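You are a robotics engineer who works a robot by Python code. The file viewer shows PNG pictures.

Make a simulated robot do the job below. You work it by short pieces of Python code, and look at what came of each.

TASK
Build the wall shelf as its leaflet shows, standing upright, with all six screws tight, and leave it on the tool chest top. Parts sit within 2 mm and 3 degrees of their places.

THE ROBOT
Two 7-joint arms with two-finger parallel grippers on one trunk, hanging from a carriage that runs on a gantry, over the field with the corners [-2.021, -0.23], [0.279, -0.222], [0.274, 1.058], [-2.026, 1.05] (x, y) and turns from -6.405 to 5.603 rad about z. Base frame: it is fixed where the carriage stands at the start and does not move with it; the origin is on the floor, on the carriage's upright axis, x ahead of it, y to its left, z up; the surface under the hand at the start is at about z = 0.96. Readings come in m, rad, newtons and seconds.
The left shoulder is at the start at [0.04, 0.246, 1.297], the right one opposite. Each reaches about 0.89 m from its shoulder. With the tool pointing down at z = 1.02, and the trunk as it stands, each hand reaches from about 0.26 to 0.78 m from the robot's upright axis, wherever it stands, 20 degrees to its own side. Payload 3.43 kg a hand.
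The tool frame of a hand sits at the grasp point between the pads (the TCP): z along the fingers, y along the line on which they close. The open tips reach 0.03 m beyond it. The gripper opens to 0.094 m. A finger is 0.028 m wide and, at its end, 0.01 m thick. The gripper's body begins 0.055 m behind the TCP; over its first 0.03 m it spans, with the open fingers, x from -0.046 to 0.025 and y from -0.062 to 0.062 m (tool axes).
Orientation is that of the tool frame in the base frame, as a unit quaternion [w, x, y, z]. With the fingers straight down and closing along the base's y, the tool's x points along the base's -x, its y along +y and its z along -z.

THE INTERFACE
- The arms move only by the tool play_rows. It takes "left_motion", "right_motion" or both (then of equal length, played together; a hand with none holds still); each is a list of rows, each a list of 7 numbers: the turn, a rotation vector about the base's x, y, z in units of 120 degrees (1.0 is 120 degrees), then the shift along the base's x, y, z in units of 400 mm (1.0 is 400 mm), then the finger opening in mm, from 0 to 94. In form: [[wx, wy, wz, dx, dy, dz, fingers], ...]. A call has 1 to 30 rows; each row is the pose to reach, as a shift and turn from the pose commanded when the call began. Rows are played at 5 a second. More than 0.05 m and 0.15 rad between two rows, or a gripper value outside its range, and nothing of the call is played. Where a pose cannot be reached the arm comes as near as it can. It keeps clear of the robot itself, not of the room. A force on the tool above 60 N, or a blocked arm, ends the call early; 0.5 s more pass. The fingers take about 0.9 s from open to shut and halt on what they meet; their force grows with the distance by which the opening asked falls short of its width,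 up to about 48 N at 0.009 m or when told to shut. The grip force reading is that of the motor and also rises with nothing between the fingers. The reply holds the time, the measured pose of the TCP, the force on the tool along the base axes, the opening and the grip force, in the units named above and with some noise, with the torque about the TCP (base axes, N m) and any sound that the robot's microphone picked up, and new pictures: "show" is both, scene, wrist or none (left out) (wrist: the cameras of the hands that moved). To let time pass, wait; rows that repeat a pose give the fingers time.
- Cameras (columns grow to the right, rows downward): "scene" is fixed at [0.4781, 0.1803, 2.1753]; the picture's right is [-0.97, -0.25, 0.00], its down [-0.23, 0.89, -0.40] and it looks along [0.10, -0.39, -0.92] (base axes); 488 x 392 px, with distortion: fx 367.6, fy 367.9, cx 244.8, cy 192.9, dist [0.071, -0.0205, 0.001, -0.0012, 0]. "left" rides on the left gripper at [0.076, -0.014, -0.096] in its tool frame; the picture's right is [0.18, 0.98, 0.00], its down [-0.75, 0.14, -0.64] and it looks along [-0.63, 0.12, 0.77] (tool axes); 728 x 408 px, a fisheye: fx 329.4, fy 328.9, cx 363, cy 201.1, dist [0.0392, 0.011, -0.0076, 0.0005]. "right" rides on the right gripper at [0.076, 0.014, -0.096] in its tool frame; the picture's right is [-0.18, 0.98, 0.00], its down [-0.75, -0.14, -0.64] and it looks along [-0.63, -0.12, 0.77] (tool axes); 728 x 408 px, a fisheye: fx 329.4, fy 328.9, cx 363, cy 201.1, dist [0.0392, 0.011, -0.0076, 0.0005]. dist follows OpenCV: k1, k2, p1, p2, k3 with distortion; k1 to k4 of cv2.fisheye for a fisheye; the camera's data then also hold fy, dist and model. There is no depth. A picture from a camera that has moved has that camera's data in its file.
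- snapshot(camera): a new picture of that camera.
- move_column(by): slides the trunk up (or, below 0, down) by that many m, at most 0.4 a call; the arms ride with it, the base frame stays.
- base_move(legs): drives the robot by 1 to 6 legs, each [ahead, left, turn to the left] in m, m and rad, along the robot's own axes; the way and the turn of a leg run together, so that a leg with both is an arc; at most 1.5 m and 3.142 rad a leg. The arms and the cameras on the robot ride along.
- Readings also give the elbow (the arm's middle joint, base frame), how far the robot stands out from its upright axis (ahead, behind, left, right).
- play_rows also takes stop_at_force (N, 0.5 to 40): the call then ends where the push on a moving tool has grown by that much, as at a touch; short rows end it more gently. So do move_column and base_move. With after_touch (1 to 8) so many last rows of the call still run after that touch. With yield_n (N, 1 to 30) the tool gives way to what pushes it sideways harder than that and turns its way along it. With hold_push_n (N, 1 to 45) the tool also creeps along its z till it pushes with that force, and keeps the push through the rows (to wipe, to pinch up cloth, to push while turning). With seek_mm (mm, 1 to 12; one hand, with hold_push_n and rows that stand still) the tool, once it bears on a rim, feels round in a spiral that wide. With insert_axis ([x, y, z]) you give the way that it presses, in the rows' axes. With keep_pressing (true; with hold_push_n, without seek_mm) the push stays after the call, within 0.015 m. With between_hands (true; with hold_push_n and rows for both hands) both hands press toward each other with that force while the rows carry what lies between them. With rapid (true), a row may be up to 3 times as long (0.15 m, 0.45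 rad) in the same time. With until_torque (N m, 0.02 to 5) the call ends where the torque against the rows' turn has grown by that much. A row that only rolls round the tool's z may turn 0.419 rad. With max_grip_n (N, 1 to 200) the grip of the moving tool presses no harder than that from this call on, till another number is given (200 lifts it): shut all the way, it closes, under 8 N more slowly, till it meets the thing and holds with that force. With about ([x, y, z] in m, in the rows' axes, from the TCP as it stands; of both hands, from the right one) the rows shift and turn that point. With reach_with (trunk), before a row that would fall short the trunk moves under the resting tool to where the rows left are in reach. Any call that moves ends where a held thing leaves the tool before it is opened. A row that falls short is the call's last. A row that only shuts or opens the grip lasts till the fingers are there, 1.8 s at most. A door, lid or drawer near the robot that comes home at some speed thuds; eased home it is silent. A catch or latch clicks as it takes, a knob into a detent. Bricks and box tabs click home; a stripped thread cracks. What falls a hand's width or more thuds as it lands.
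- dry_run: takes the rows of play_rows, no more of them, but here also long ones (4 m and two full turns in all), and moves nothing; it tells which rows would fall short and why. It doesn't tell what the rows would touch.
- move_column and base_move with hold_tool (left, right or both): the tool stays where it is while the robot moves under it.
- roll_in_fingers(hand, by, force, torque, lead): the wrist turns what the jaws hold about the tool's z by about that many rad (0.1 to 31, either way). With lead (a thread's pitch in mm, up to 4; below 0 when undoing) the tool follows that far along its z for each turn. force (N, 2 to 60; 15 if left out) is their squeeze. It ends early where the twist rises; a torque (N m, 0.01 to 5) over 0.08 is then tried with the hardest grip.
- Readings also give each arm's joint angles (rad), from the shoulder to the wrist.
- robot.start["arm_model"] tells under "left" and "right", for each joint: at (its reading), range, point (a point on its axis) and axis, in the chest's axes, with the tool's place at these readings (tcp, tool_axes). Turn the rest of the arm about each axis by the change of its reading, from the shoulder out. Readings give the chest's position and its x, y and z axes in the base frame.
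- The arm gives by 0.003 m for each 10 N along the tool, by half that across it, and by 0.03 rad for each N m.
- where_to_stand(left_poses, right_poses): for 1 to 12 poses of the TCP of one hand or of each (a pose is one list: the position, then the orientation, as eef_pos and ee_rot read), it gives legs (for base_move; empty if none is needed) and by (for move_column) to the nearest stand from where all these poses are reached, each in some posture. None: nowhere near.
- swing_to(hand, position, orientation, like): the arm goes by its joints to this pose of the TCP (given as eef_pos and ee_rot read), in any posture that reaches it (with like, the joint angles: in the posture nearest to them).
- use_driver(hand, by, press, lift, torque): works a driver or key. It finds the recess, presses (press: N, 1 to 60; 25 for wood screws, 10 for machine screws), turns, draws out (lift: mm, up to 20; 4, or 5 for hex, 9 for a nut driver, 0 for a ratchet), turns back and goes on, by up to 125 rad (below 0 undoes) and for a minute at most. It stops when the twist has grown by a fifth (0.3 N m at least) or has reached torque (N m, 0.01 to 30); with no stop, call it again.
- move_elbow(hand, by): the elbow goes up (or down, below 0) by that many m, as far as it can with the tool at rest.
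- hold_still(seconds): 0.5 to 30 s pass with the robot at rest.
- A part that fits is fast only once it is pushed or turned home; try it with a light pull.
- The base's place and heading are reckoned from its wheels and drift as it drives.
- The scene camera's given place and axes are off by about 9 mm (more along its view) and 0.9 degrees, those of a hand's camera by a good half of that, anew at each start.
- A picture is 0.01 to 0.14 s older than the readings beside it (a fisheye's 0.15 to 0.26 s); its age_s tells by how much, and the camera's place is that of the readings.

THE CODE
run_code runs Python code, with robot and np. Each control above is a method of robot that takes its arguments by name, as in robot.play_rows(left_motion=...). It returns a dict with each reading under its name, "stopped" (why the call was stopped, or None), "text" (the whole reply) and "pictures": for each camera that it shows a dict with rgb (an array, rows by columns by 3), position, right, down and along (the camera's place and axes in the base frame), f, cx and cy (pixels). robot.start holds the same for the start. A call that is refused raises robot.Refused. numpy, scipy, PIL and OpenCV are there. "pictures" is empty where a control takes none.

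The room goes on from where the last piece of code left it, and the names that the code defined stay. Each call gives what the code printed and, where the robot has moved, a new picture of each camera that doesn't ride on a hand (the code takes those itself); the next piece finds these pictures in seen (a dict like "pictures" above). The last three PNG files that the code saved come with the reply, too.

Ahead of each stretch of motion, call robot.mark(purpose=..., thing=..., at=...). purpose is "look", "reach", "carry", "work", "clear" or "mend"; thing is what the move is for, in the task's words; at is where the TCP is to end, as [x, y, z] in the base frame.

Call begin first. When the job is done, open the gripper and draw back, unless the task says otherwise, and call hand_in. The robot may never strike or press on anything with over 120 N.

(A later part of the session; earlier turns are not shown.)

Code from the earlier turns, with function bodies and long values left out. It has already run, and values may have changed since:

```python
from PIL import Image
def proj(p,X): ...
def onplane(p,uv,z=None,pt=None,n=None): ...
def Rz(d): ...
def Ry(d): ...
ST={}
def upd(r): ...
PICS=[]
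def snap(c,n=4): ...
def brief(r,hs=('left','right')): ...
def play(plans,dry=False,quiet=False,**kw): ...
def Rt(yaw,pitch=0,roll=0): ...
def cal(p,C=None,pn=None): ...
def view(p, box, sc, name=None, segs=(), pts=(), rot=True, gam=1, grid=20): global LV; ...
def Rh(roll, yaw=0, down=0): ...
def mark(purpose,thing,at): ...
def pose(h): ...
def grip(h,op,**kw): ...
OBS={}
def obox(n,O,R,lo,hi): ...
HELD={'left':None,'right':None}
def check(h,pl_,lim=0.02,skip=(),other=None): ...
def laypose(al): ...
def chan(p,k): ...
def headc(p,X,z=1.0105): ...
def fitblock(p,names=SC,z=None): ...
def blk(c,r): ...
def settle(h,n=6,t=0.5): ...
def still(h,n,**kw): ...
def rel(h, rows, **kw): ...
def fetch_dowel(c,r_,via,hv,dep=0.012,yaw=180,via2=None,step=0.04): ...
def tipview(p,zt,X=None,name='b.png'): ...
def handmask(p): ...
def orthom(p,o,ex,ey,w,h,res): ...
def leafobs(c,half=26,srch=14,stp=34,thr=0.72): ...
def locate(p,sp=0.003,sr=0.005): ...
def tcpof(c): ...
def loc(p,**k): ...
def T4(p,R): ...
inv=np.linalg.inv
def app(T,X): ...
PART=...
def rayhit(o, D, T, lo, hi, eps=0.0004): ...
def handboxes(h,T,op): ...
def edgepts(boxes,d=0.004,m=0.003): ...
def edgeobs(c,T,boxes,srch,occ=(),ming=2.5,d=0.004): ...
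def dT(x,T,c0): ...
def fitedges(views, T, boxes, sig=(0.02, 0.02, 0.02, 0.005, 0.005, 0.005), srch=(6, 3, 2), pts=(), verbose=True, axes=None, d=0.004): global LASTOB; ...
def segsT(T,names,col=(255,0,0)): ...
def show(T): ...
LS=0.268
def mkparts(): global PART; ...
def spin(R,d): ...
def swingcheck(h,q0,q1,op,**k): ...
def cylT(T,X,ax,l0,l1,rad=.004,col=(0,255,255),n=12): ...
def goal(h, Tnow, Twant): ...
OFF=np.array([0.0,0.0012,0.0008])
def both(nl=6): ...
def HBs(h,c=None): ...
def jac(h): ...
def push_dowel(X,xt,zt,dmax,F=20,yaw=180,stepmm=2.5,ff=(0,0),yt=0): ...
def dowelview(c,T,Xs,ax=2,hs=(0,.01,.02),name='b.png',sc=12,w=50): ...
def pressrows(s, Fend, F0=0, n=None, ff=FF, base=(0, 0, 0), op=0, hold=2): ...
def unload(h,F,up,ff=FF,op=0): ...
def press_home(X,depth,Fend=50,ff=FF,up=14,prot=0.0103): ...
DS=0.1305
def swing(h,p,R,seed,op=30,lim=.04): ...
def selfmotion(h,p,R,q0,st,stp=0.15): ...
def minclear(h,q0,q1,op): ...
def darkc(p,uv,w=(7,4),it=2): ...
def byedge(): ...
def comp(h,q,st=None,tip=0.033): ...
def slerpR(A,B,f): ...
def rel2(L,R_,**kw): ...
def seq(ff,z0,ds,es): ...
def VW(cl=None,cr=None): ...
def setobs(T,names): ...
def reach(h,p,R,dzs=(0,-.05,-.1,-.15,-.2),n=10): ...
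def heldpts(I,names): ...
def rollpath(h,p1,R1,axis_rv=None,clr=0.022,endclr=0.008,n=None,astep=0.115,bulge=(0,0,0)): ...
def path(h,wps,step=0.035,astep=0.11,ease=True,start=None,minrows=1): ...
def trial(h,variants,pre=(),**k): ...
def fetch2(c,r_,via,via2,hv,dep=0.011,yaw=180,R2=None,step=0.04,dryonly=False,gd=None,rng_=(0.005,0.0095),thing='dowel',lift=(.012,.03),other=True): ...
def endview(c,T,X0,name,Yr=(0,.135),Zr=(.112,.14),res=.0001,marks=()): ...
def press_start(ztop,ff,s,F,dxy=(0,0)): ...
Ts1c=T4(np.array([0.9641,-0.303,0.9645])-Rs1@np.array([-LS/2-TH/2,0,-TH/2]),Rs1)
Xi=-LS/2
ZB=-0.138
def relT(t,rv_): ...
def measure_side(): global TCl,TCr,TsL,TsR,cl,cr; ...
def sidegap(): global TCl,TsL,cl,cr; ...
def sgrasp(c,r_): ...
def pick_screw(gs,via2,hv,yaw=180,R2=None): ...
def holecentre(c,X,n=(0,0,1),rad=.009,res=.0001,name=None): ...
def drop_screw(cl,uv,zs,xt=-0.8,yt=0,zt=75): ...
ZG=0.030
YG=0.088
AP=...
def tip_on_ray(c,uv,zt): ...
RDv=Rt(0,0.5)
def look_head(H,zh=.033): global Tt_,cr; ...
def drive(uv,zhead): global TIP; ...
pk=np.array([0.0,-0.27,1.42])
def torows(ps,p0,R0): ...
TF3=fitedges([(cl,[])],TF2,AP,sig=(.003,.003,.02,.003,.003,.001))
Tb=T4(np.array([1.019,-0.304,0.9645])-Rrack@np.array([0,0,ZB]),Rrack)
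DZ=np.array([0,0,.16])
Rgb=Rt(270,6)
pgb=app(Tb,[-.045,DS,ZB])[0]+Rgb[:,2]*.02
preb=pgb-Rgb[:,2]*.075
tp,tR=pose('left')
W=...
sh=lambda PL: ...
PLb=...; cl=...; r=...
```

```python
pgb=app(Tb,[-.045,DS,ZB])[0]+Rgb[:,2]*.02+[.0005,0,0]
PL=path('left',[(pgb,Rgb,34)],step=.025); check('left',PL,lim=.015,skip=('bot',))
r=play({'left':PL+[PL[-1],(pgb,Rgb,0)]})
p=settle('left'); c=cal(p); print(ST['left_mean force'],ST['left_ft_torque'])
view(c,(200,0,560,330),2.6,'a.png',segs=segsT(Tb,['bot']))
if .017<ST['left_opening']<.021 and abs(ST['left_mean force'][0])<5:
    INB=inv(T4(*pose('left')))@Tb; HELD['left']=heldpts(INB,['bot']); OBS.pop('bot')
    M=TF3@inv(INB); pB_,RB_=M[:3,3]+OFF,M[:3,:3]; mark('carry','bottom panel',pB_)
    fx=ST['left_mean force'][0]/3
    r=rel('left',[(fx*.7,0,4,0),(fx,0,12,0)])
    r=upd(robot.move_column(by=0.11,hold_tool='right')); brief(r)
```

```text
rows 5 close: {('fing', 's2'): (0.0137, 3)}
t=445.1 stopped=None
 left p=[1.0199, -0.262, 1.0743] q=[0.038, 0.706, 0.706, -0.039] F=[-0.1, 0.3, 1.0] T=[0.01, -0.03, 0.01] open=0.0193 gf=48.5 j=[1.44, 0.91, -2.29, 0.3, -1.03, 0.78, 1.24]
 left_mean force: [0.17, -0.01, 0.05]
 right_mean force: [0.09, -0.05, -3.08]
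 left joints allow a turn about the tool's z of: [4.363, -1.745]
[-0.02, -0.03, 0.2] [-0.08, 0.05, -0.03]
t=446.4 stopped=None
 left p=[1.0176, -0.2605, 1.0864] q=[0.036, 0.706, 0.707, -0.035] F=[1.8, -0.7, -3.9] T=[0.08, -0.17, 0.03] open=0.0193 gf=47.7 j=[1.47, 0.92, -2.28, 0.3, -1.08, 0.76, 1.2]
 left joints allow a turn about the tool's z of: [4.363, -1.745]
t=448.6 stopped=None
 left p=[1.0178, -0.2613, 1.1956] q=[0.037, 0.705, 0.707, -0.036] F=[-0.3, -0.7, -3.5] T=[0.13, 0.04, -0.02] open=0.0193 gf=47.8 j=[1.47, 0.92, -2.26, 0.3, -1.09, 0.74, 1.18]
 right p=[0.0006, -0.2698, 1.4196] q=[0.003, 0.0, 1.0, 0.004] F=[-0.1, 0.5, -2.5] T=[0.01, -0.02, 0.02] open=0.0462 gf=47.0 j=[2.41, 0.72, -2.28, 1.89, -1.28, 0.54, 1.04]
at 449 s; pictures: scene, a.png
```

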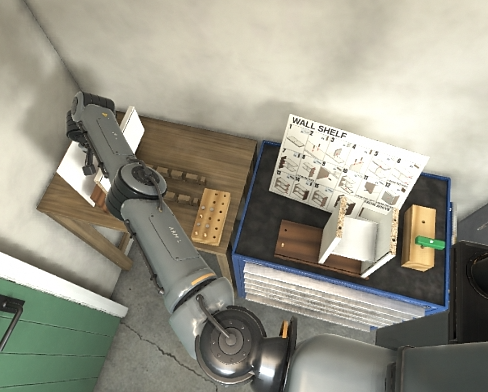

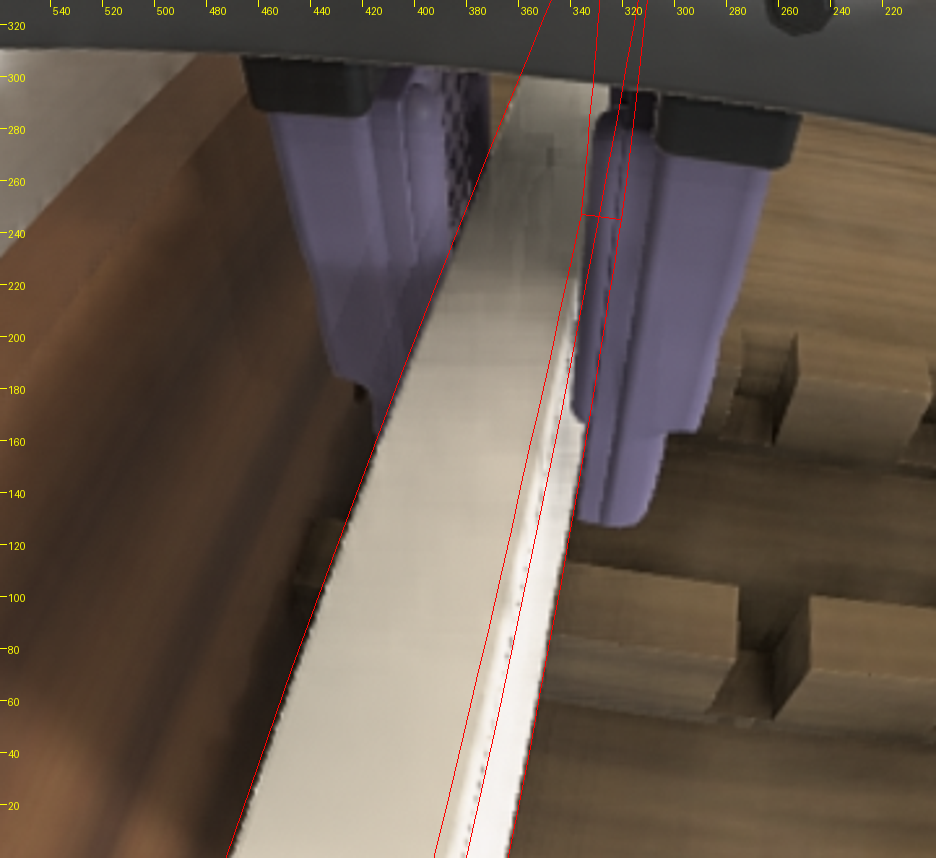

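```python
p0,R0=pose('left'); hvB=pB_+[0,0,.034]; print(hvB)
W=[(np.array([.90,-.225,1.215]),slerpR(R0,RB_,.2),0),(np.array([.70,-.18,1.20]),slerpR(R0,RB_,.7),0),(np.array([.54,-.167,1.14]),slerpR(R0,RB_,.98),0),(hvB+[.012,0,.008],RB_,0),(hvB,RB_,0)]
PL=trial('left',{'a':W},step=.035,astep=.11)
if PL is not None:
    r=play({'left':PL}); cl=loc(settle('left',10)); print(ST['left_mean force'],ST['left_ft_torque'])
    Tbn=T4(*tcpof(cl))@INB; show(inv(TF3)@Tbn)
    view(cl,(60,0,680,330),2,'a.png',segs=segsT(Tbn,['bot'],(0,255,0))+segsT(TF3,['top','mid','div','s1']))
    cs_=cal(snap('scene',12)); view(cs_,(255,170,400,290),8,'b.png',rot=False,segs=segsT(Tbn,['bot'],(0,255,0))+segsT(TF3,['top','mid','s1']))
```

```text
[ 0.463  -0.1685  1.0976]
a dry(20 rows): every row is in reach
rows 20 close: {('held', 'dw1'): (0.0148, 19)}
t=453.5 stopped=None
 left p=[0.4637, -0.1692, 1.0976] q=[0.526, 0.471, 0.477, -0.523] F=[0.8, 0.2, -3.7] T=[0.13, 0.0, -0.04] open=0.0193 gf=47.7 j=[-0.1, 0.57, -1.21, 1.64, 1.31, 0.16, 0.51]
 left joints allow a turn about the tool's z of: [3.491, -3.142]
located left 84 0.06 [ 1.9  1.6  2.5  0.1  2.1 -2.7]
[-0.2, 0.27, -3.7] [0.15, 0.02, 0.02]
[ 0.0298  0.0019 -0.0005] rotvec deg [ 0.18 -0.18 -0.18]
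at 454 s; pictures: scene, a.png, b.png
```

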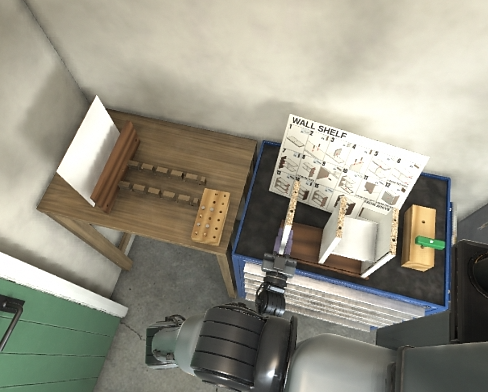

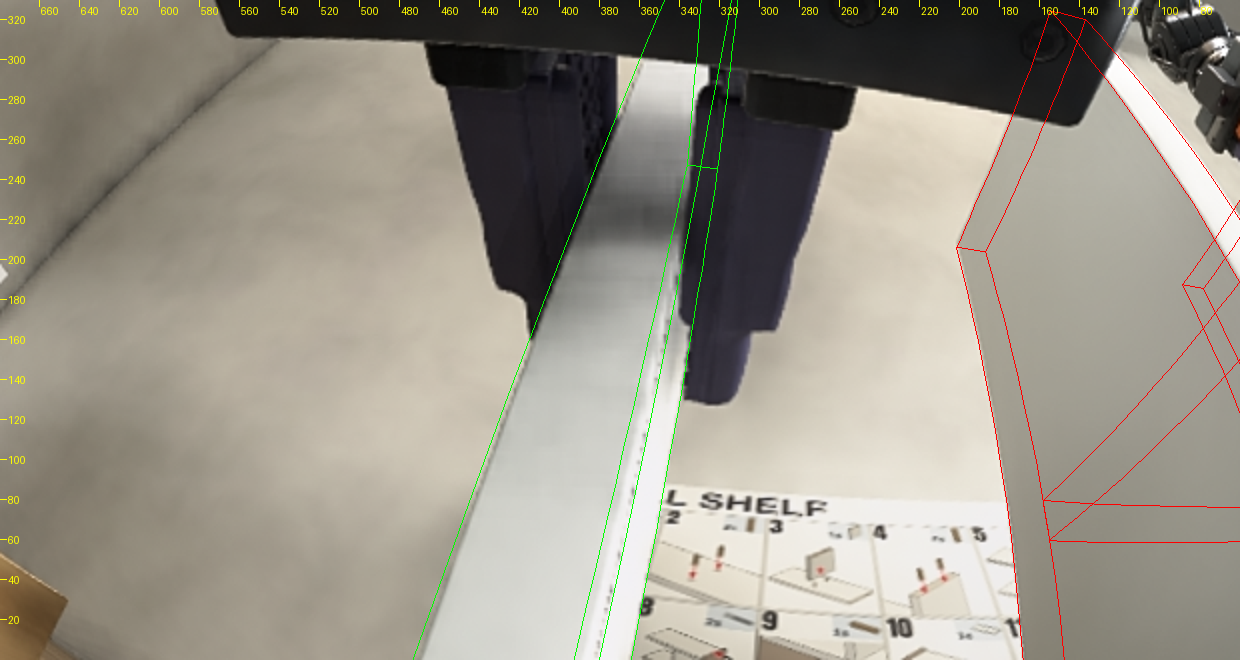

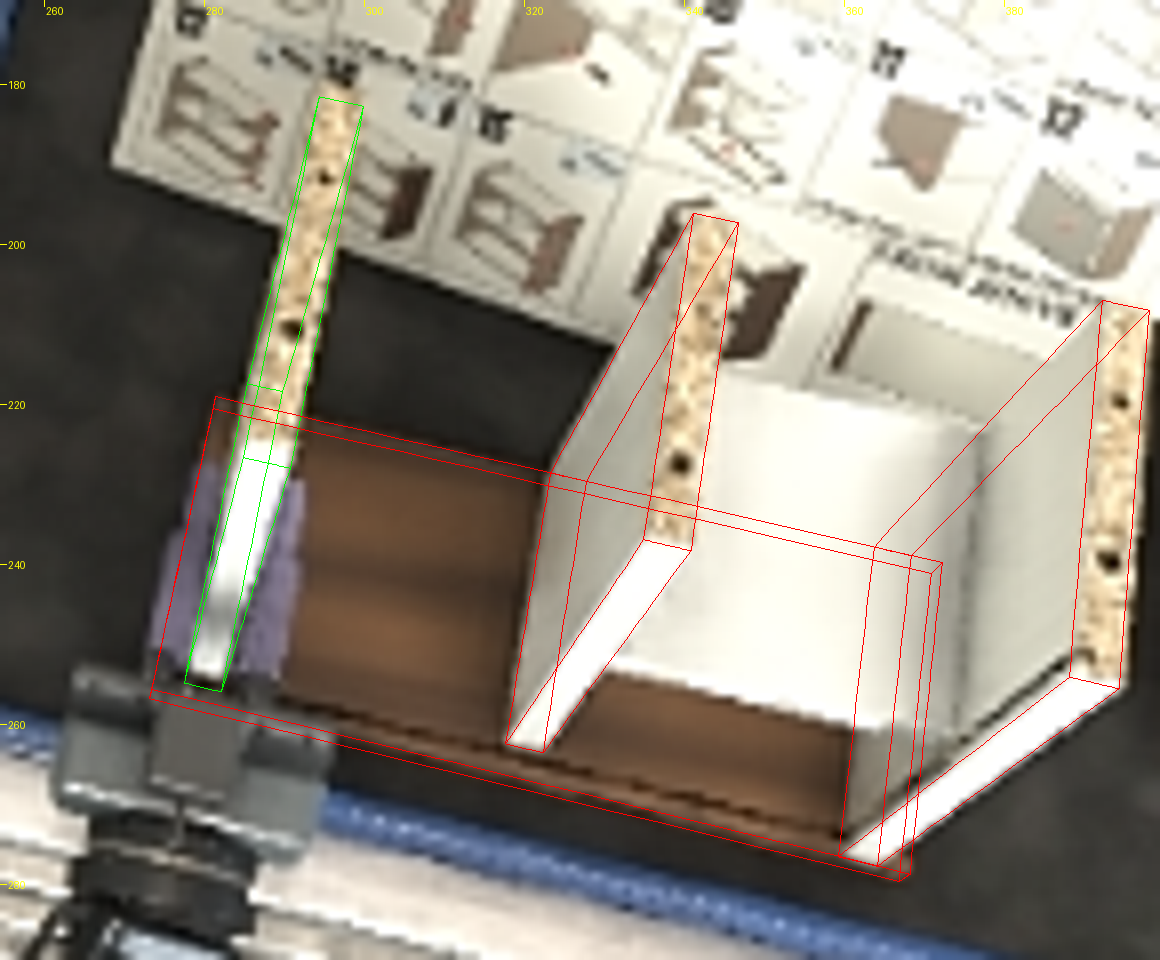

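```python
cand=[p for p in PICS if p['cam']=='left' and p['position'][0]>.9]; print([(p['id'],np.round(p['position'],3)) for p in cand])
cR1=cal(cand[-4])
Tb3=fitedges([(cR1,[(Ts1c,*PART['s1'])])],Tb,[PART['bot']],sig=(.002,.01,.02,.003,.02,.002),srch=(14,8,4,2)); show(inv(Tb)@Tb3); byedge(); print(app(Tb3,[[-LS/2,DS,ZB],[LS/2,DS,ZB]]))
view(cR1,(340,0,600,270),4,'a.png',segs=segsT(Tb3,['bot'])+segsT(Tb,['bot'],(0,255,0)))
```

```text
[(6, array([ 0.906, -0.012,  1.22 ])), (47, array([ 0.924, -0.355,  1.247])), (83, array([ 0.95 , -0.12 ,  1.213])), (85, array([ 0.948, -0.136,  1.137])), (125, array([ 1.005, -0.168,  1.239])), (127, array([ 1.006, -0.175,  1.16 ]))]
delta (mrad,mm) [ 37.6 -30.1  19.7  -3.1   3.8   6.2] sd [2.68 1.94 1.45 0.21 0.4  0.43] [(123, 0.3)]
[-0.0037  0.002   0.001 ] rotvec deg [ 1.73  1.13 -2.16]
   left {1: (27, 0.29), 2: (26, 0.29), 3: (34, -0.16), 4: (2, -0.33), 7: (28, -0.2), 9: (3, -0.09), 11: (3, -0.74)}
[[ 1.0113 -0.1688  1.1061]
 [ 1.0167 -0.4365  1.0961]]
at 454 s; pictures: a.png
```

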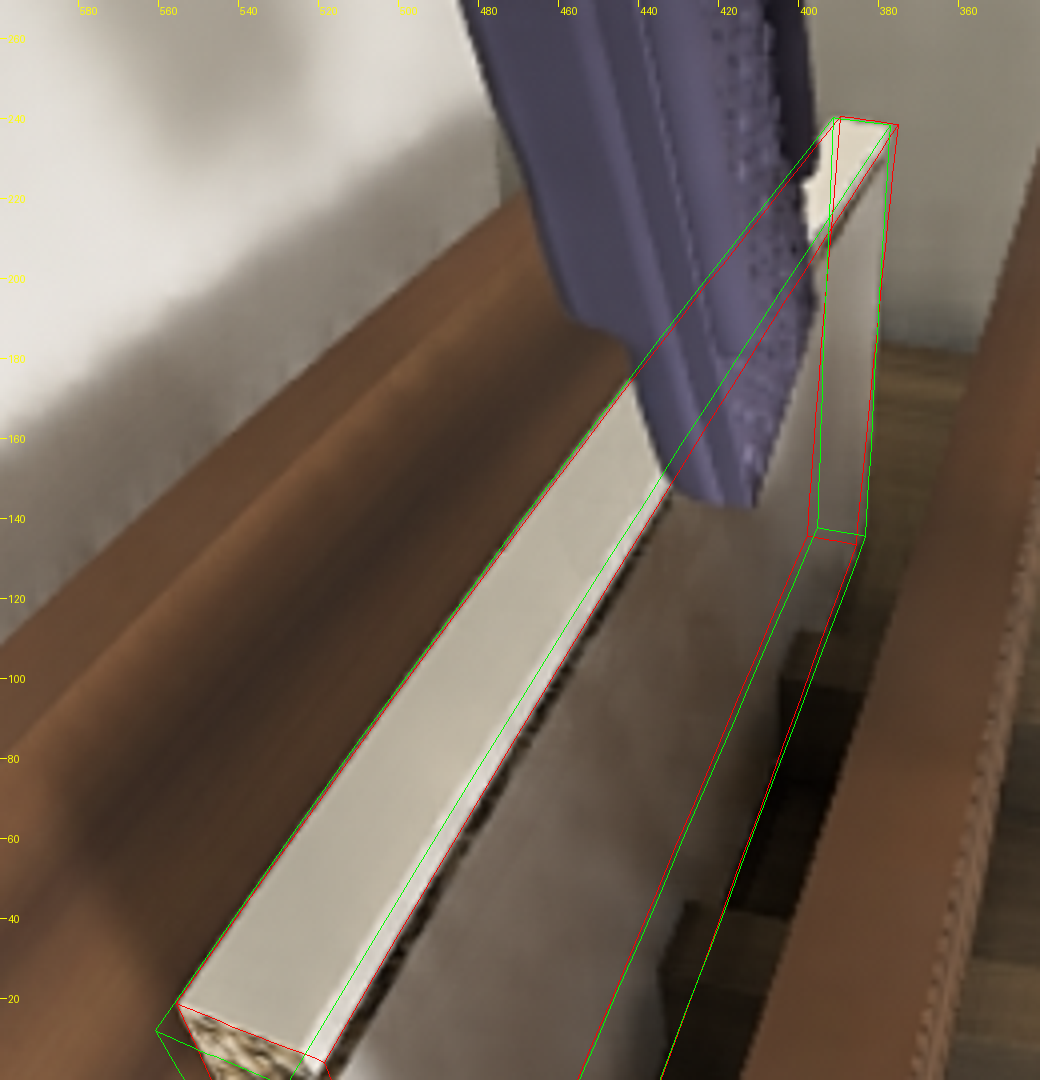

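```python
cs_=cal(snap('scene',30)); Xo=LS/2
for n,T_,Y,Z,uv in (('top d',TF3,.0905,.126,(393,239.5)),('top s',TF3,.035,.126,(394.5,219.5)),('mid d',TF3,.0905,-.0075,(339.5,227.5)),('bot d',Tbn,.0905,ZB,(290.7,210.5)),('bot s',Tbn,.035,ZB,(295,191.5))):
    u=darkc(cs_,uv,w=(2,2),it=3); X=onplane(cs_,u[None],z=app(T_,[Xo,Y,Z])[0][2]); print(n,np.round(u,2),np.round((app(inv(T_),X)[0]-[Xo,Y,Z])*1000,1))
c127=cal(PICS[127])
a=view(c127,(340,0,490,120),5,None,grid=10); b=view(cl,(340,0,490,120),5,None,grid=10)
a2=view(c127,(300,200,450,310),5,None,grid=10); b2=view(cl,(300,200,450,310),5,None,grid=10)
im=Image.new('RGB',(1500,1150)); im.paste(a2,(0,0)); im.paste(b2,(750,0)); im.paste(a,(0,550)); im.paste(b,(750,550)); im.save('a.png')
Tt_=T4(*tcpof(cl)); view(cs_,(265,170,315,270),10,'b.png',rot=False,grid=10,segs=segsT(Tt_,[((-.01,.0095,-.05),(.01,.0195,.033)),((-.01,-.0195,-.05),(.01,-.0095,.033))]))
```

```text
top d [393.23 239.67] [-0.  -0.8  1.7]
top s [394.56 219.71] [-0.  -0.5  0.9]
mid d [339.48 227.58] [ 0.  -0.5  0.2]
bot d [291.18 210.71] [ 0.  -6.4 -0.3]
bot s [295.16 191.78] [ 0.  -6.  -0.2]
at 454 s; pictures: a.png, b.png
```

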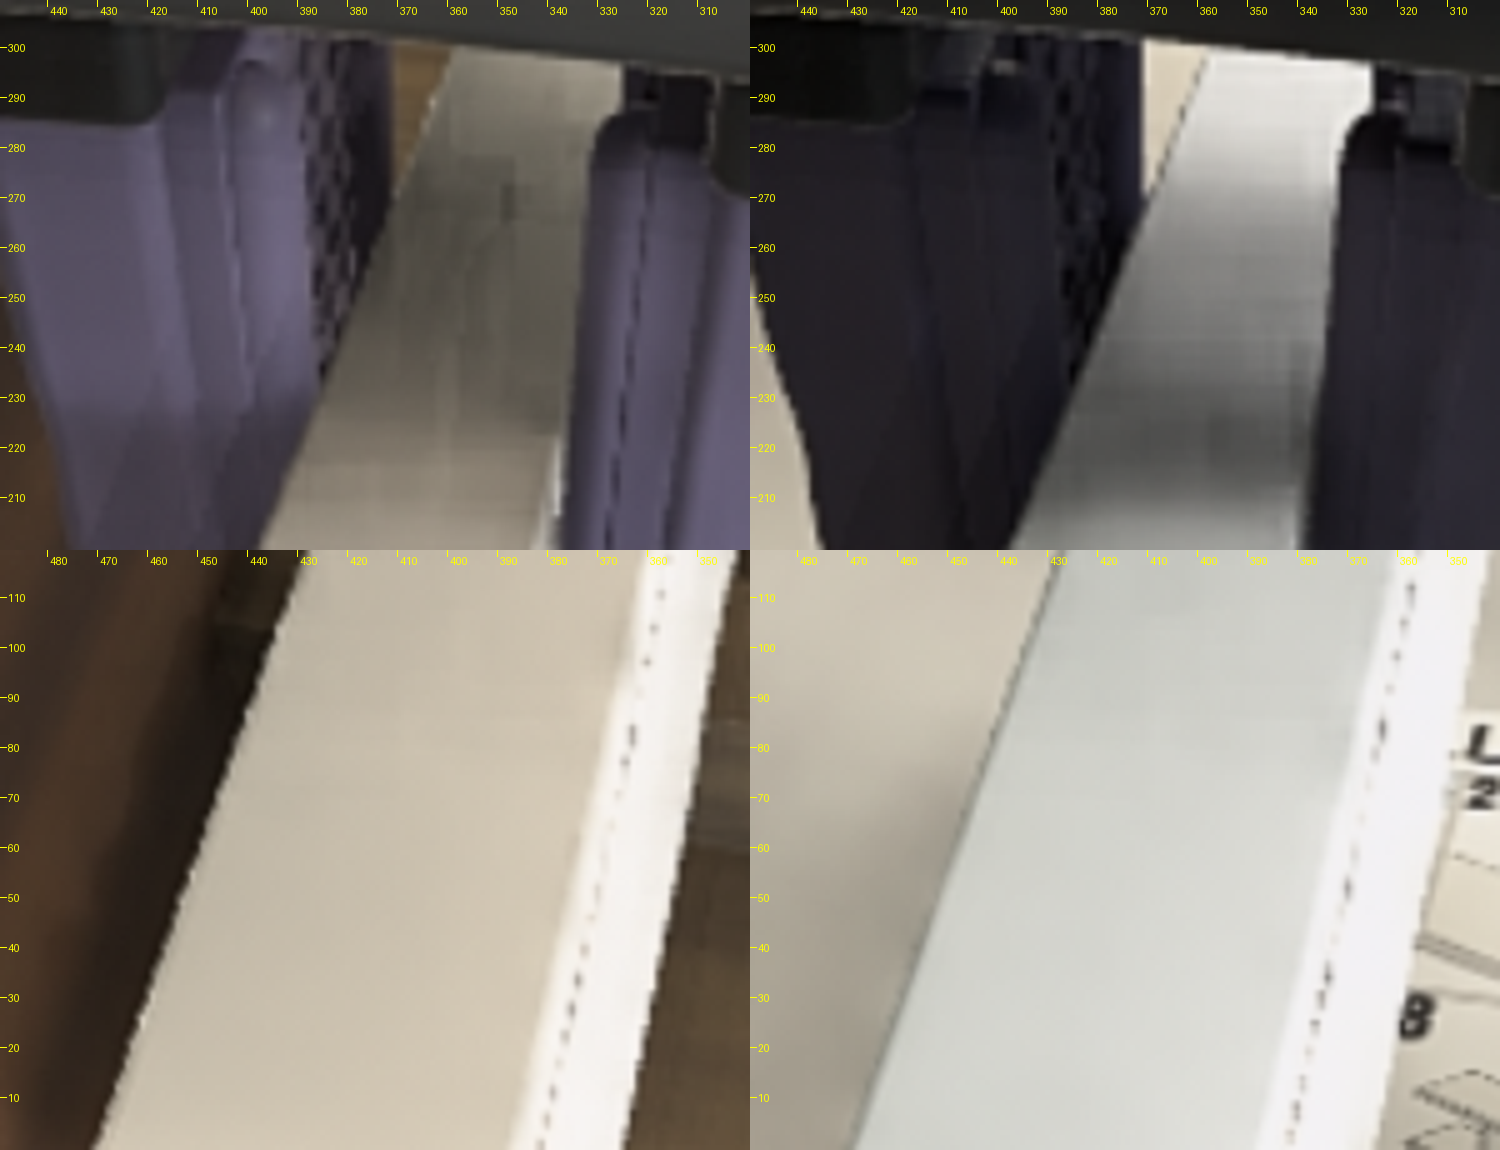

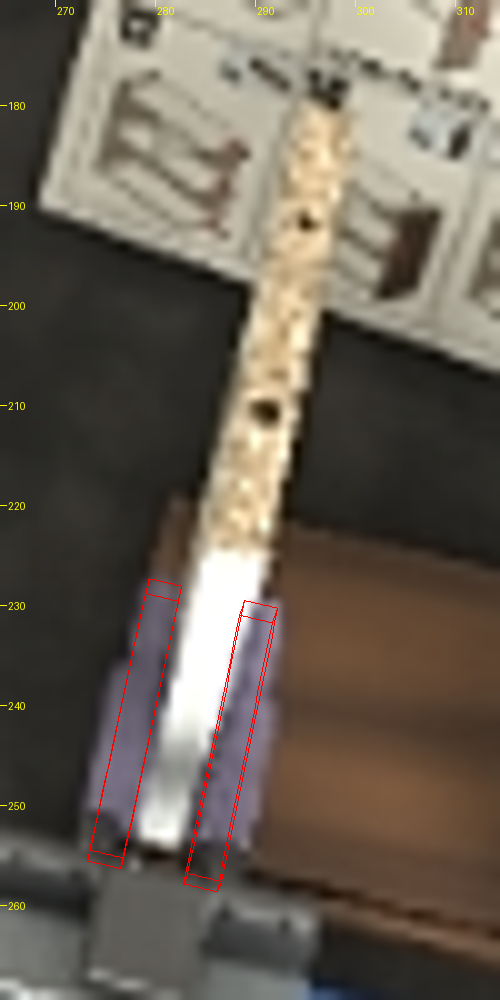

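```python
cn=cal(PICS[cl['id']]); Tt_=T4(*tcpof(cn)); Tbn=Tt_@INB
Ta=fitedges([(cn,[(Tbn,*PART['bot'])])],T4(TF3[:3,3]+OFF,Rz(.26)@Ry(-90)),AP,sig=(.003,.003,.01,.003,.003,.003)); show(Ta); byedge()
Db=np.array([[Xi,.0905,ZB],[Xi,.035,ZB],[LS/2,.0905,ZB]])
print((app(inv(Ta)@Tbn,Db)-Db)*1000); print('nominal',(app(inv(T4(TF3[:3,3]+OFF,Rz(.26)@Ry(-90)))@Tbn,Db)-Db)*1000)
Tb4=fitedges([(c127,[])],T4(*tcpof(c127))@INB,[PART['bot']],sig=(.003,.003,.003,.0003,.003,.002),srch=(3,2)); show(inv(T4(*tcpof(c127))@INB)@Tb4); byedge()
view(cn,(20,0,260,330),3,'a.png',segs=segsT(Ta,['top','mid','div','s1']))
```

```text
delta (mrad,mm) [ 1.3 -4.2  3.  -0.8 -2.5  3.8] sd [1.04 0.9  1.71 0.22 0.19 0.34] [(164, 0.16)]
[ 0.3245 -0.2805  1.1101] rotvec deg [  0.4  -90.24   0.28]
   left {2: (1, -1.2), 5: (20, -0.28), 11: (1, 0.07), 14: (3, 0.54), 21: (6, 0.51), 23: (9, -0.22), 24: (45, -0.06), 26: (31, 0.01), 27: (33, 0.07), 29: (15, 0.62)}
[[28.204   2.0774 -0.2541]
 [28.0784  2.0775 -0.3154]
 [28.2029  1.4717 -0.6936]]
nominal [[32.582   0.1544  0.2663]
 [32.3869  0.1552  0.0365]
 [32.5795 -0.7908  0.9563]]
delta (mrad,mm) [-0.2 -3.1  2.   0.6  0.  -1.9] sd [2.95 1.15 2.2  0.18 3.   0.41] [(35, 0.15)]
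[ 0.0003 -0.0023 -0.0009] rotvec deg [0.18 0.11 0.01]
   left {1: (19, -0.01), 2: (8, 0.03), 3: (8, -0.04)}
at 454 s; pictures: a.png
```

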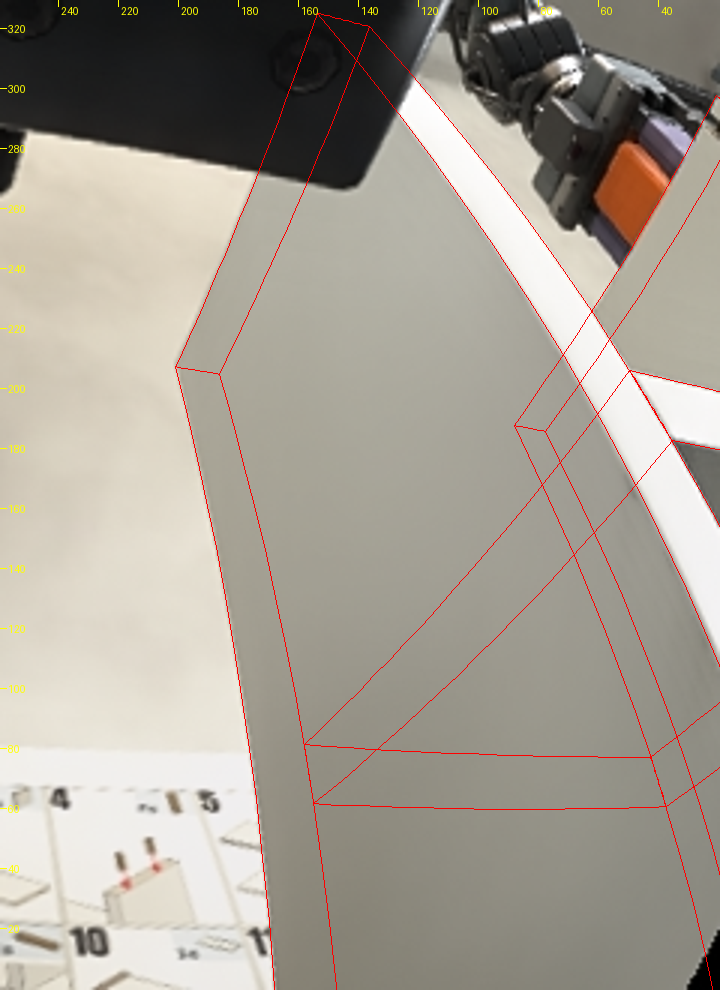

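```python
mark('work','bottom panel',pose('left')[0]-[0,0,.03])
def zz(): return (np.mean([pose('left')[0][2] for i in range(3)])+ST['left_eef_pos'][2])/2
z0=zz()
r=rel('left',[(-.3,.6,-d,0) for d in (3,6,8,10,12,14,16,18,20,22)],stop_at_force=5); z1=zz(); print('travel',(z0-z1)*1000)
r=rel('left',[(0,.1*d,-d,0) for d in (2,4,6,8,10,12,14)],stop_at_force=14); z2=zz(); print('travel',(z0-z2)*1000)
r=upd(robot.hold_still(seconds=.5)); print(r['left_mean force'],r['left_ft_torque'])
```

```text
t=456.1 stopped=stopped in row 8 (left hand): the force on the tool changed by as much as was asked; the commanded pose now lies on the row's line, as far along as the tool got
 left p=[0.4623, -0.1698, 1.0851] q=[0.529, 0.47, 0.474, -0.524] F=[-0.5, 0.1, -2.7] T=[0.12, -0.03, 0.0] open=0.0193 gf=48.3 j=[-0.19, 0.52, -1.07, 1.6, 1.21, 0.24, 0.5]
 left joints allow a turn about the tool's z of: [3.491, -3.142]
 stopped in row 8 (left hand): the force on the tool changed by as much as was asked; the commanded pose now lies on the row's line, as far along as the tool got
travel 12.352614718240229
t=458.0 stopped=stopped in row 7 (left hand): the force on the tool changed by as much as was asked; the commanded pose now lies on the row's line, as far along as the tool got
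 left p=[0.462, -0.1691, 1.0768] q=[0.527, 0.471, 0.474, -0.525] F=[-0.1, 0.9, -3.7] T=[0.08, 0.02, 0.0] open=0.0193 gf=48.2 j=[-0.19, 0.5, -1.06, 1.57, 1.21, 0.26, 0.52]
 left joints allow a turn about the tool's z of: [3.491, -3.142]
 stopped in row 7 (left hand): the force on the tool changed by as much as was asked; the commanded pose now lies on the row's line, as far along as the tool got
travel 20.24946536855787
[-0.38, 1.1, -3.12] [0.15, 0.0, -0.01]
at 459 s; pictures: scene
```

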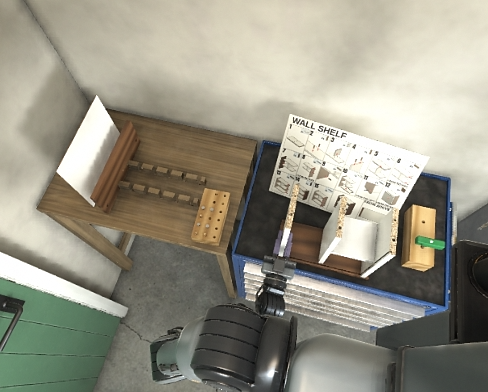

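```python
r=rel('left',[(0,.3+.08*d,-d,0) for d in (3,6,9,12,14,16,18,20,22,24)],stop_at_force=30); z3=zz(); print('travel',(z0-z3)*1000)
p=settle('left',8); cn=cal(p); print(ST['left_mean force'],ST['left_ft_torque'])
def holes_scene(items,n=24):
    global cs_
    cs_=cal(snap('scene',n))
    for nm,T_,X0,Y,Z in items:
        u0=proj(cs_,app(T_,[X0,Y,Z]))[0]; u=darkc(cs_,u0,w=(3,3),it=1); u=darkc(cs_,u,w=(2,2),it=3); X=onplane(cs_,u[None],z=app(T_,[X0,Y,Z])[0][2]); print(nm,np.round(u,2),np.round((app(inv(T_),X)[0]-[X0,Y,Z])*1000,1))
holes_scene([('top d',TF3,Xo,.0905,.126),('mid d',TF3,Xo,.0905,-.0075),('bot d',TF3,Xo,.0905,ZB),('bot s',TF3,Xo,.035,ZB)])
a=view(cl,(340,0,490,120),5,None,grid=10); b=view(cn,(340,0,490,120),5,None,grid=10)
im=Image.new('RGB',(1500,600)); im.paste(a,(0,0)); im.paste(b,(750,0)); im.save('a.png')
```

```text
t=460.4 stopped=stopped in row 7 (left hand): the force on the tool changed by as much as was asked; the commanded pose now lies on the row's line, as far along as the tool got
 left p=[0.462, -0.1681, 1.0717] q=[0.529, 0.47, 0.474, -0.524] F=[0.9, -1.3, -4.4] T=[0.06, -0.04, 0.02] open=0.0193 gf=48.1 j=[-0.19, 0.48, -1.06, 1.54, 1.21, 0.28, 0.53]
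 left joints allow a turn about the tool's z of: [3.491, -3.142]
 stopped in row 7 (left hand): the force on the tool changed by as much as was asked; the commanded pose now lies on the row's line, as far along as the tool got
travel 26.48368511912369
[-0.54, 0.08, -4.6] [0.08, -0.05, -0.03]
top d [393.23 239.61] [-0.  -1.   1.7]
mid d [339.46 227.38] [ 0. -1.  0.]
bot d [294.09 216.7 ] [-0.  -2.2 11.2]
bot s [298.   202.11] [-0.1  9.6 13.6]
at 461 s; pictures: scene, a.png
```

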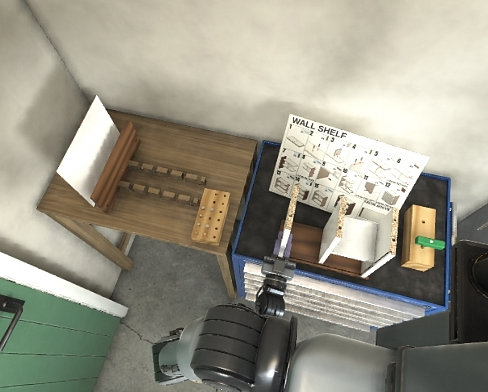

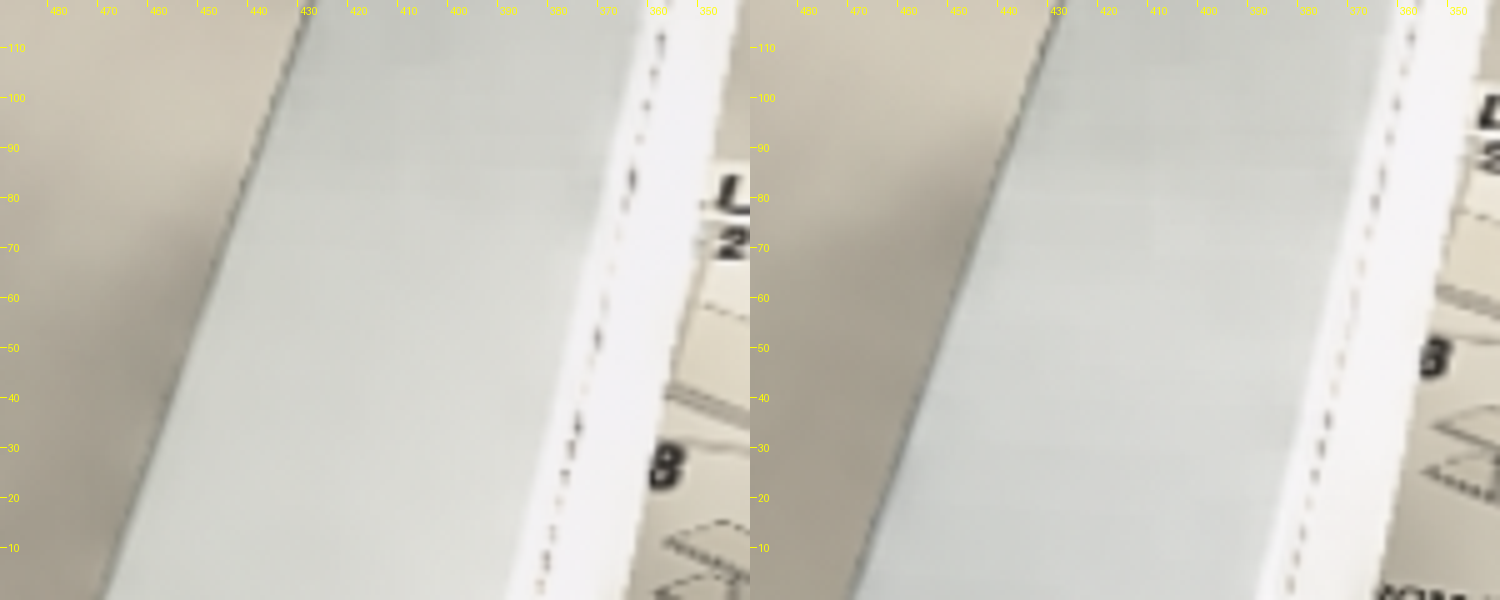

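```python
r=rel('left',[(0,.08*d,-d,0) for d in (4,8,12,16,19,22,24,26,28,30)],stop_at_force=50); z4=zz(); print('travel',(z0-z4)*1000)
p=settle('left',8); cn=cal(p); print(ST['left_mean force'],ST['left_ft_torque'])
Tbn=T4(*tcpof(cn))@INB
Ta=fitedges([(cn,[(Tbn,*PART['bot'])])],Ta,AP,sig=(.003,.003,.01,.003,.003,.003)); show(Ta); print((app(inv(Ta)@Tbn,Db)-Db)*1000)
cs_=cal(snap('scene',24)); view(cs_,(265,170,400,290),9,'b.png',rot=False,segs=sum([cylT(TF3,[Xo,Y,Z],0,0,0,rad=.005,col=(255,0,0)) for Y in(.035,.0905) for Z in (ZB,-.0075,.126)],[]))
b=view(cn,(340,0,490,120),5,None,grid=10); im=Image.new('RGB',(1500,600)); im.paste(a,(0,0)); im.paste(b,(750,0)); im.save('a.png')
```

```text
Traceback (most recent call last):
  File "code184", line 1, in <module>
    r=rel('left',[(0,.08*d,-d,0) for d in (4,8,12,16,19,22,24,26,28,30)],stop_at_force=50); z4=zz(); print('travel',(z0-z4)*1000)
  File "code46", line 4, in rel
    r=upd(robot.play_rows(**{h+'_motion':[[0,0,0,a[0]/400,a[1]/400,a[2]/400,float(a[3])] for a in rows]},**kw)); OPEN[h]=rows[-1][3]; brief(r,[h]); return r
          ~~~~~~~~~~~~~~~^^^^^^^^^^^^^^^^^^^^^^^^^^^^^^^^^^^^^^^^^^^^^^^^^^^^^^^^^^^^^^^^^^^^^^^^^^^^^^^^^^^^^
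Refused: 50 is not a number from 0.5 to 40
at 461 s; pictures: none, as the robot has not moved
```

```python
r=rel('left',[(0,.08*d,-d,0) for d in (4,8,12,16,19.5,22.5,22.5,22.5)]); z4=zz(); print('travel',(z0-z4)*1000)
```

```text
t=462.6 stopped=None
 left p=[0.4634, -0.1672, 1.0649] q=[0.529, 0.469, 0.473, -0.526] F=[-0.8, 11.9, 50.9] T=[0.92, -0.16, -0.08] open=0.0193 gf=48.0 j=[-0.19, 0.46, -1.05, 1.5, 1.2, 0.3, 0.55]
 left_mean force: [-1.37, 11.96, 51.31]
 right_mean force: [-0.03, 0.14, -2.94]
 left joints allow a turn about the tool's z of: [3.665, -3.142]
travel 32.48676175819809
at 463 s; pictures: scene
```

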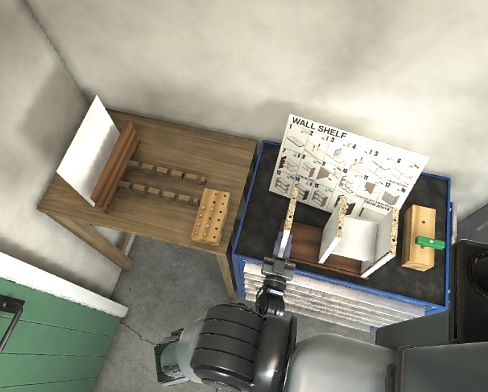

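```python
r=rel('left',[(0,-.6,5,0),(0,-1.2,10,0),(0,-1.6,15,0),(0,-1.6,15,0),(0,-1.6,15,0)]); print('travel',(z0-zz())*1000)
p=settle('left',8); cn=cal(p); print(ST['left_mean force'],ST['left_ft_torque'])
Tbn=T4(*tcpof(cn))@INB
Ta=fitedges([(cn,[(Tbn,*PART['bot'])])],Ta,AP,sig=(.003,.003,.01,.003,.003,.003)); show(Ta); print((app(inv(Ta)@Tbn,Db)-Db)*1000)
cs_=cal(snap('scene',24)); view(cs_,(265,170,400,290),9,'b.png',rot=False,segs=sum([cylT(TF3,[Xo,Y,Z],0,0,0,rad=.005,col=(255,0,0)) for Y in(.035,.0905) for Z in (ZB,-.0075,.126)],[]))
b=view(cn,(340,0,490,120),5,None,grid=10); im=Image.new('RGB',(1500,600)); im.paste(a,(0,0)); im.paste(b,(750,0)); im.save('a.png')
```

```text
t=463.7 stopped=None
 left p=[0.4634, -0.1674, 1.0649] q=[0.528, 0.47, 0.474, -0.525] F=[-2.0, 2.4, 4.6] T=[0.21, 0.05, 0.05] open=0.0193 gf=47.8 j=[-0.19, 0.47, -1.04, 1.51, 1.2, 0.29, 0.55]
 left_mean force: [-1.43, 2.47, 4.61]
 right_mean force: [0.26, 0.13, -3.05]
 left joints allow a turn about the tool's z of: [3.665, -3.142]
travel 32.81956798084607
[-1.4, 2.66, 4.42] [0.18, 0.04, 0.04]
delta (mrad,mm) [ 1.3 -0.1 -2.1  0.9  0.3 -0.4] sd [0.97 0.75 0.87 0.12 0.1  0.23] [(197, 0.13)]
[ 0.3253 -0.2803  1.1096] rotvec deg [  0.36 -90.24   0.13]
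[[-4.2836  3.5729  0.7672]
 [-4.1771  3.5733  0.5904]
 [-4.2865  4.0908 -0.3757]]
at 464 s; pictures: scene, b.png, a.png
```

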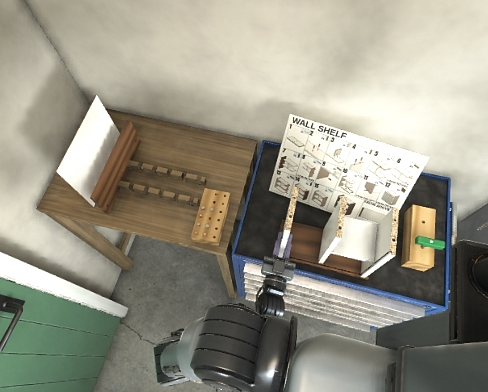

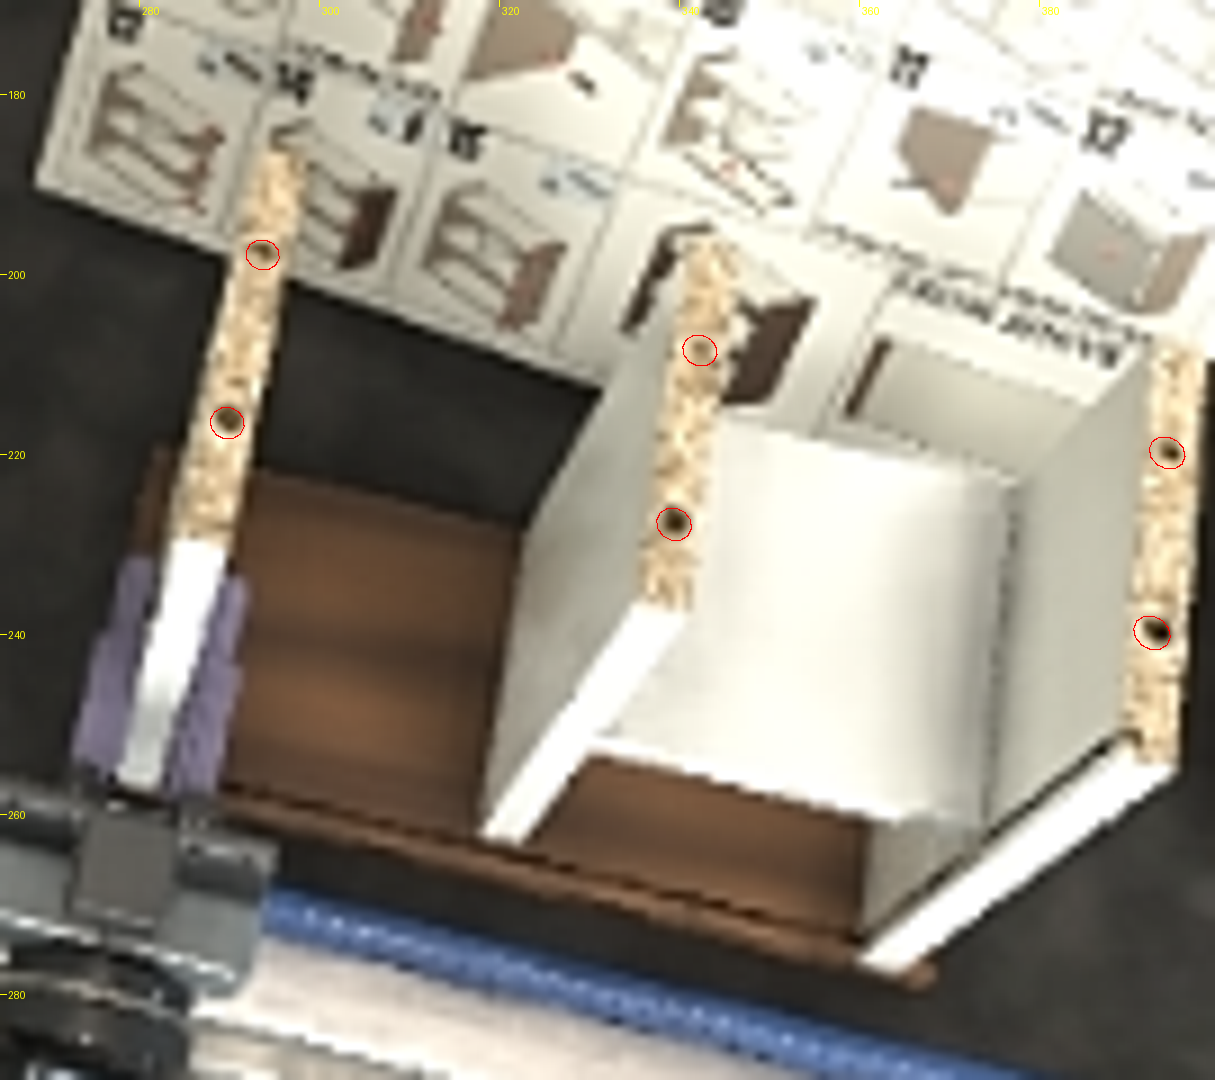

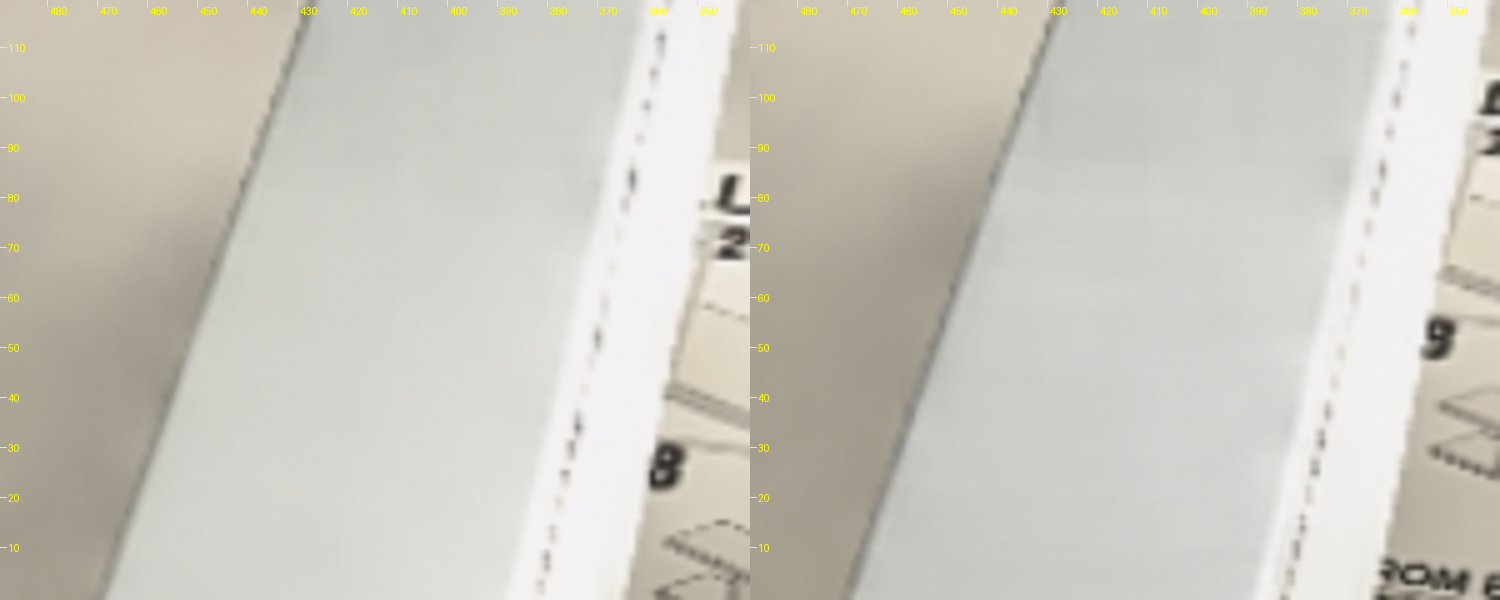

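```python
HELD['left']=None; OBS.pop('dw1'); TF3=T4([0.3252,-0.2796,1.1062],Rz(.2)@Ry(-90)); setobs(TF3,['mid','div','top','s1','bot']); AP2=AP+[PART['bot']]
tp,tR=pose('left'); mark('clear','bottom panel',tp+[0,.075,0]); r=grip('left',42)
pgL=app(TF3,[0,YG,ZG])[0]+np.array([.002,-0.0005,.0032]); RgL=Rh(90,.2)
W=[(tp+[0,.075,0],tR,42),(np.array([.39,-.085,1.085]),slerpR(tR,RgL,.55),42),(pgL+[.008,.085,0],RgL,42),(pgL+[0,.066,0],RgL,42)]
PL=trial('left',{'a':W},step=.03,astep=.14)
if PL is not None:
    mark('reach','divider',pgL); r=play({'left':PL}); cl=loc(settle('left'))
    Tn=fitedges([(cl,[])],TF3,AP2,sig=(.003,.003,.01,.003,.003,.003)); show(Tn); byedge()
    view(cl,(60,0,680,330),2,'a.png',segs=segsT(Tn,['top','mid','div','s1','bot']))
```

```text
t=465.8 stopped=None
 left p=[0.4629, -0.1677, 1.0653] q=[0.528, 0.47, 0.474, -0.525] F=[-0.2, 0.7, -0.3] T=[-0.02, 0.03, -0.02] open=0.0423 gf=0.1 j=[-0.19, 0.47, -1.04, 1.51, 1.2, 0.29, 0.54]
 left_mean force: [-0.49, -0.48, -2.99]
 right_mean force: [0.05, 0.24, -2.79]
 left joints allow a turn about the tool's z of: [3.665, -3.142]
a dry(16 rows): every row is in reach
rows 16 close: {('tip', 'A_bot'): (0.013, 1), ('fing', 'A_bot'): (0.0134, 0), ('tip', 'mid'): (0.0148, 15), ('tip', 'div'): (0.0117, 15)}
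t=469.4 stopped=None
 left p=[0.2963, -0.1276, 1.1083] q=[-0.002, 0.003, -0.706, 0.708] F=[0.0, -1.1, -0.6] T=[0.0, 0.02, 0.02] open=0.0423 gf=0.2 j=[-0.44, 0.08, -0.91, 1.68, 0.91, 0.37, 1.57]
 left joints allow a turn about the tool's z of: [4.712, -1.571]
located left 71 0.06 [ 4.4  2.7  0.7 -2.3  0.8 -1.5]
delta (mrad,mm) [ 9.3  5.   5.5 -0.1  0.7  1. ] sd [0.51 0.36 0.79 0.05 0.07 0.04] [(467, 0.48)]
[ 0.3255 -0.279   1.1066] rotvec deg [  0.82 -89.71  -0.01]
   left {0: (1, -0.1), 2: (15, -0.93), 4: (31, 0.29), 14: (3, 0.55), 16: (1, 0.52), 17: (23, 0.54), 21: (23, -0.13), 22: (19, -0.06), 23: (18, 0.58), 25: (48, 0.61), 26: (38, -0.4), 27: (43, 1.31), 30: (28, -0.88), 31: (28, 0.02), 33: (3, 0.55), 35: (3, -0.0), 45: (41, 0.64), 46: (30, -0.3), 47: (39, 0.06), 49: (26, -1.47), 55: (6, -1.59)}
at 470 s; pictures: scene, a.png
```

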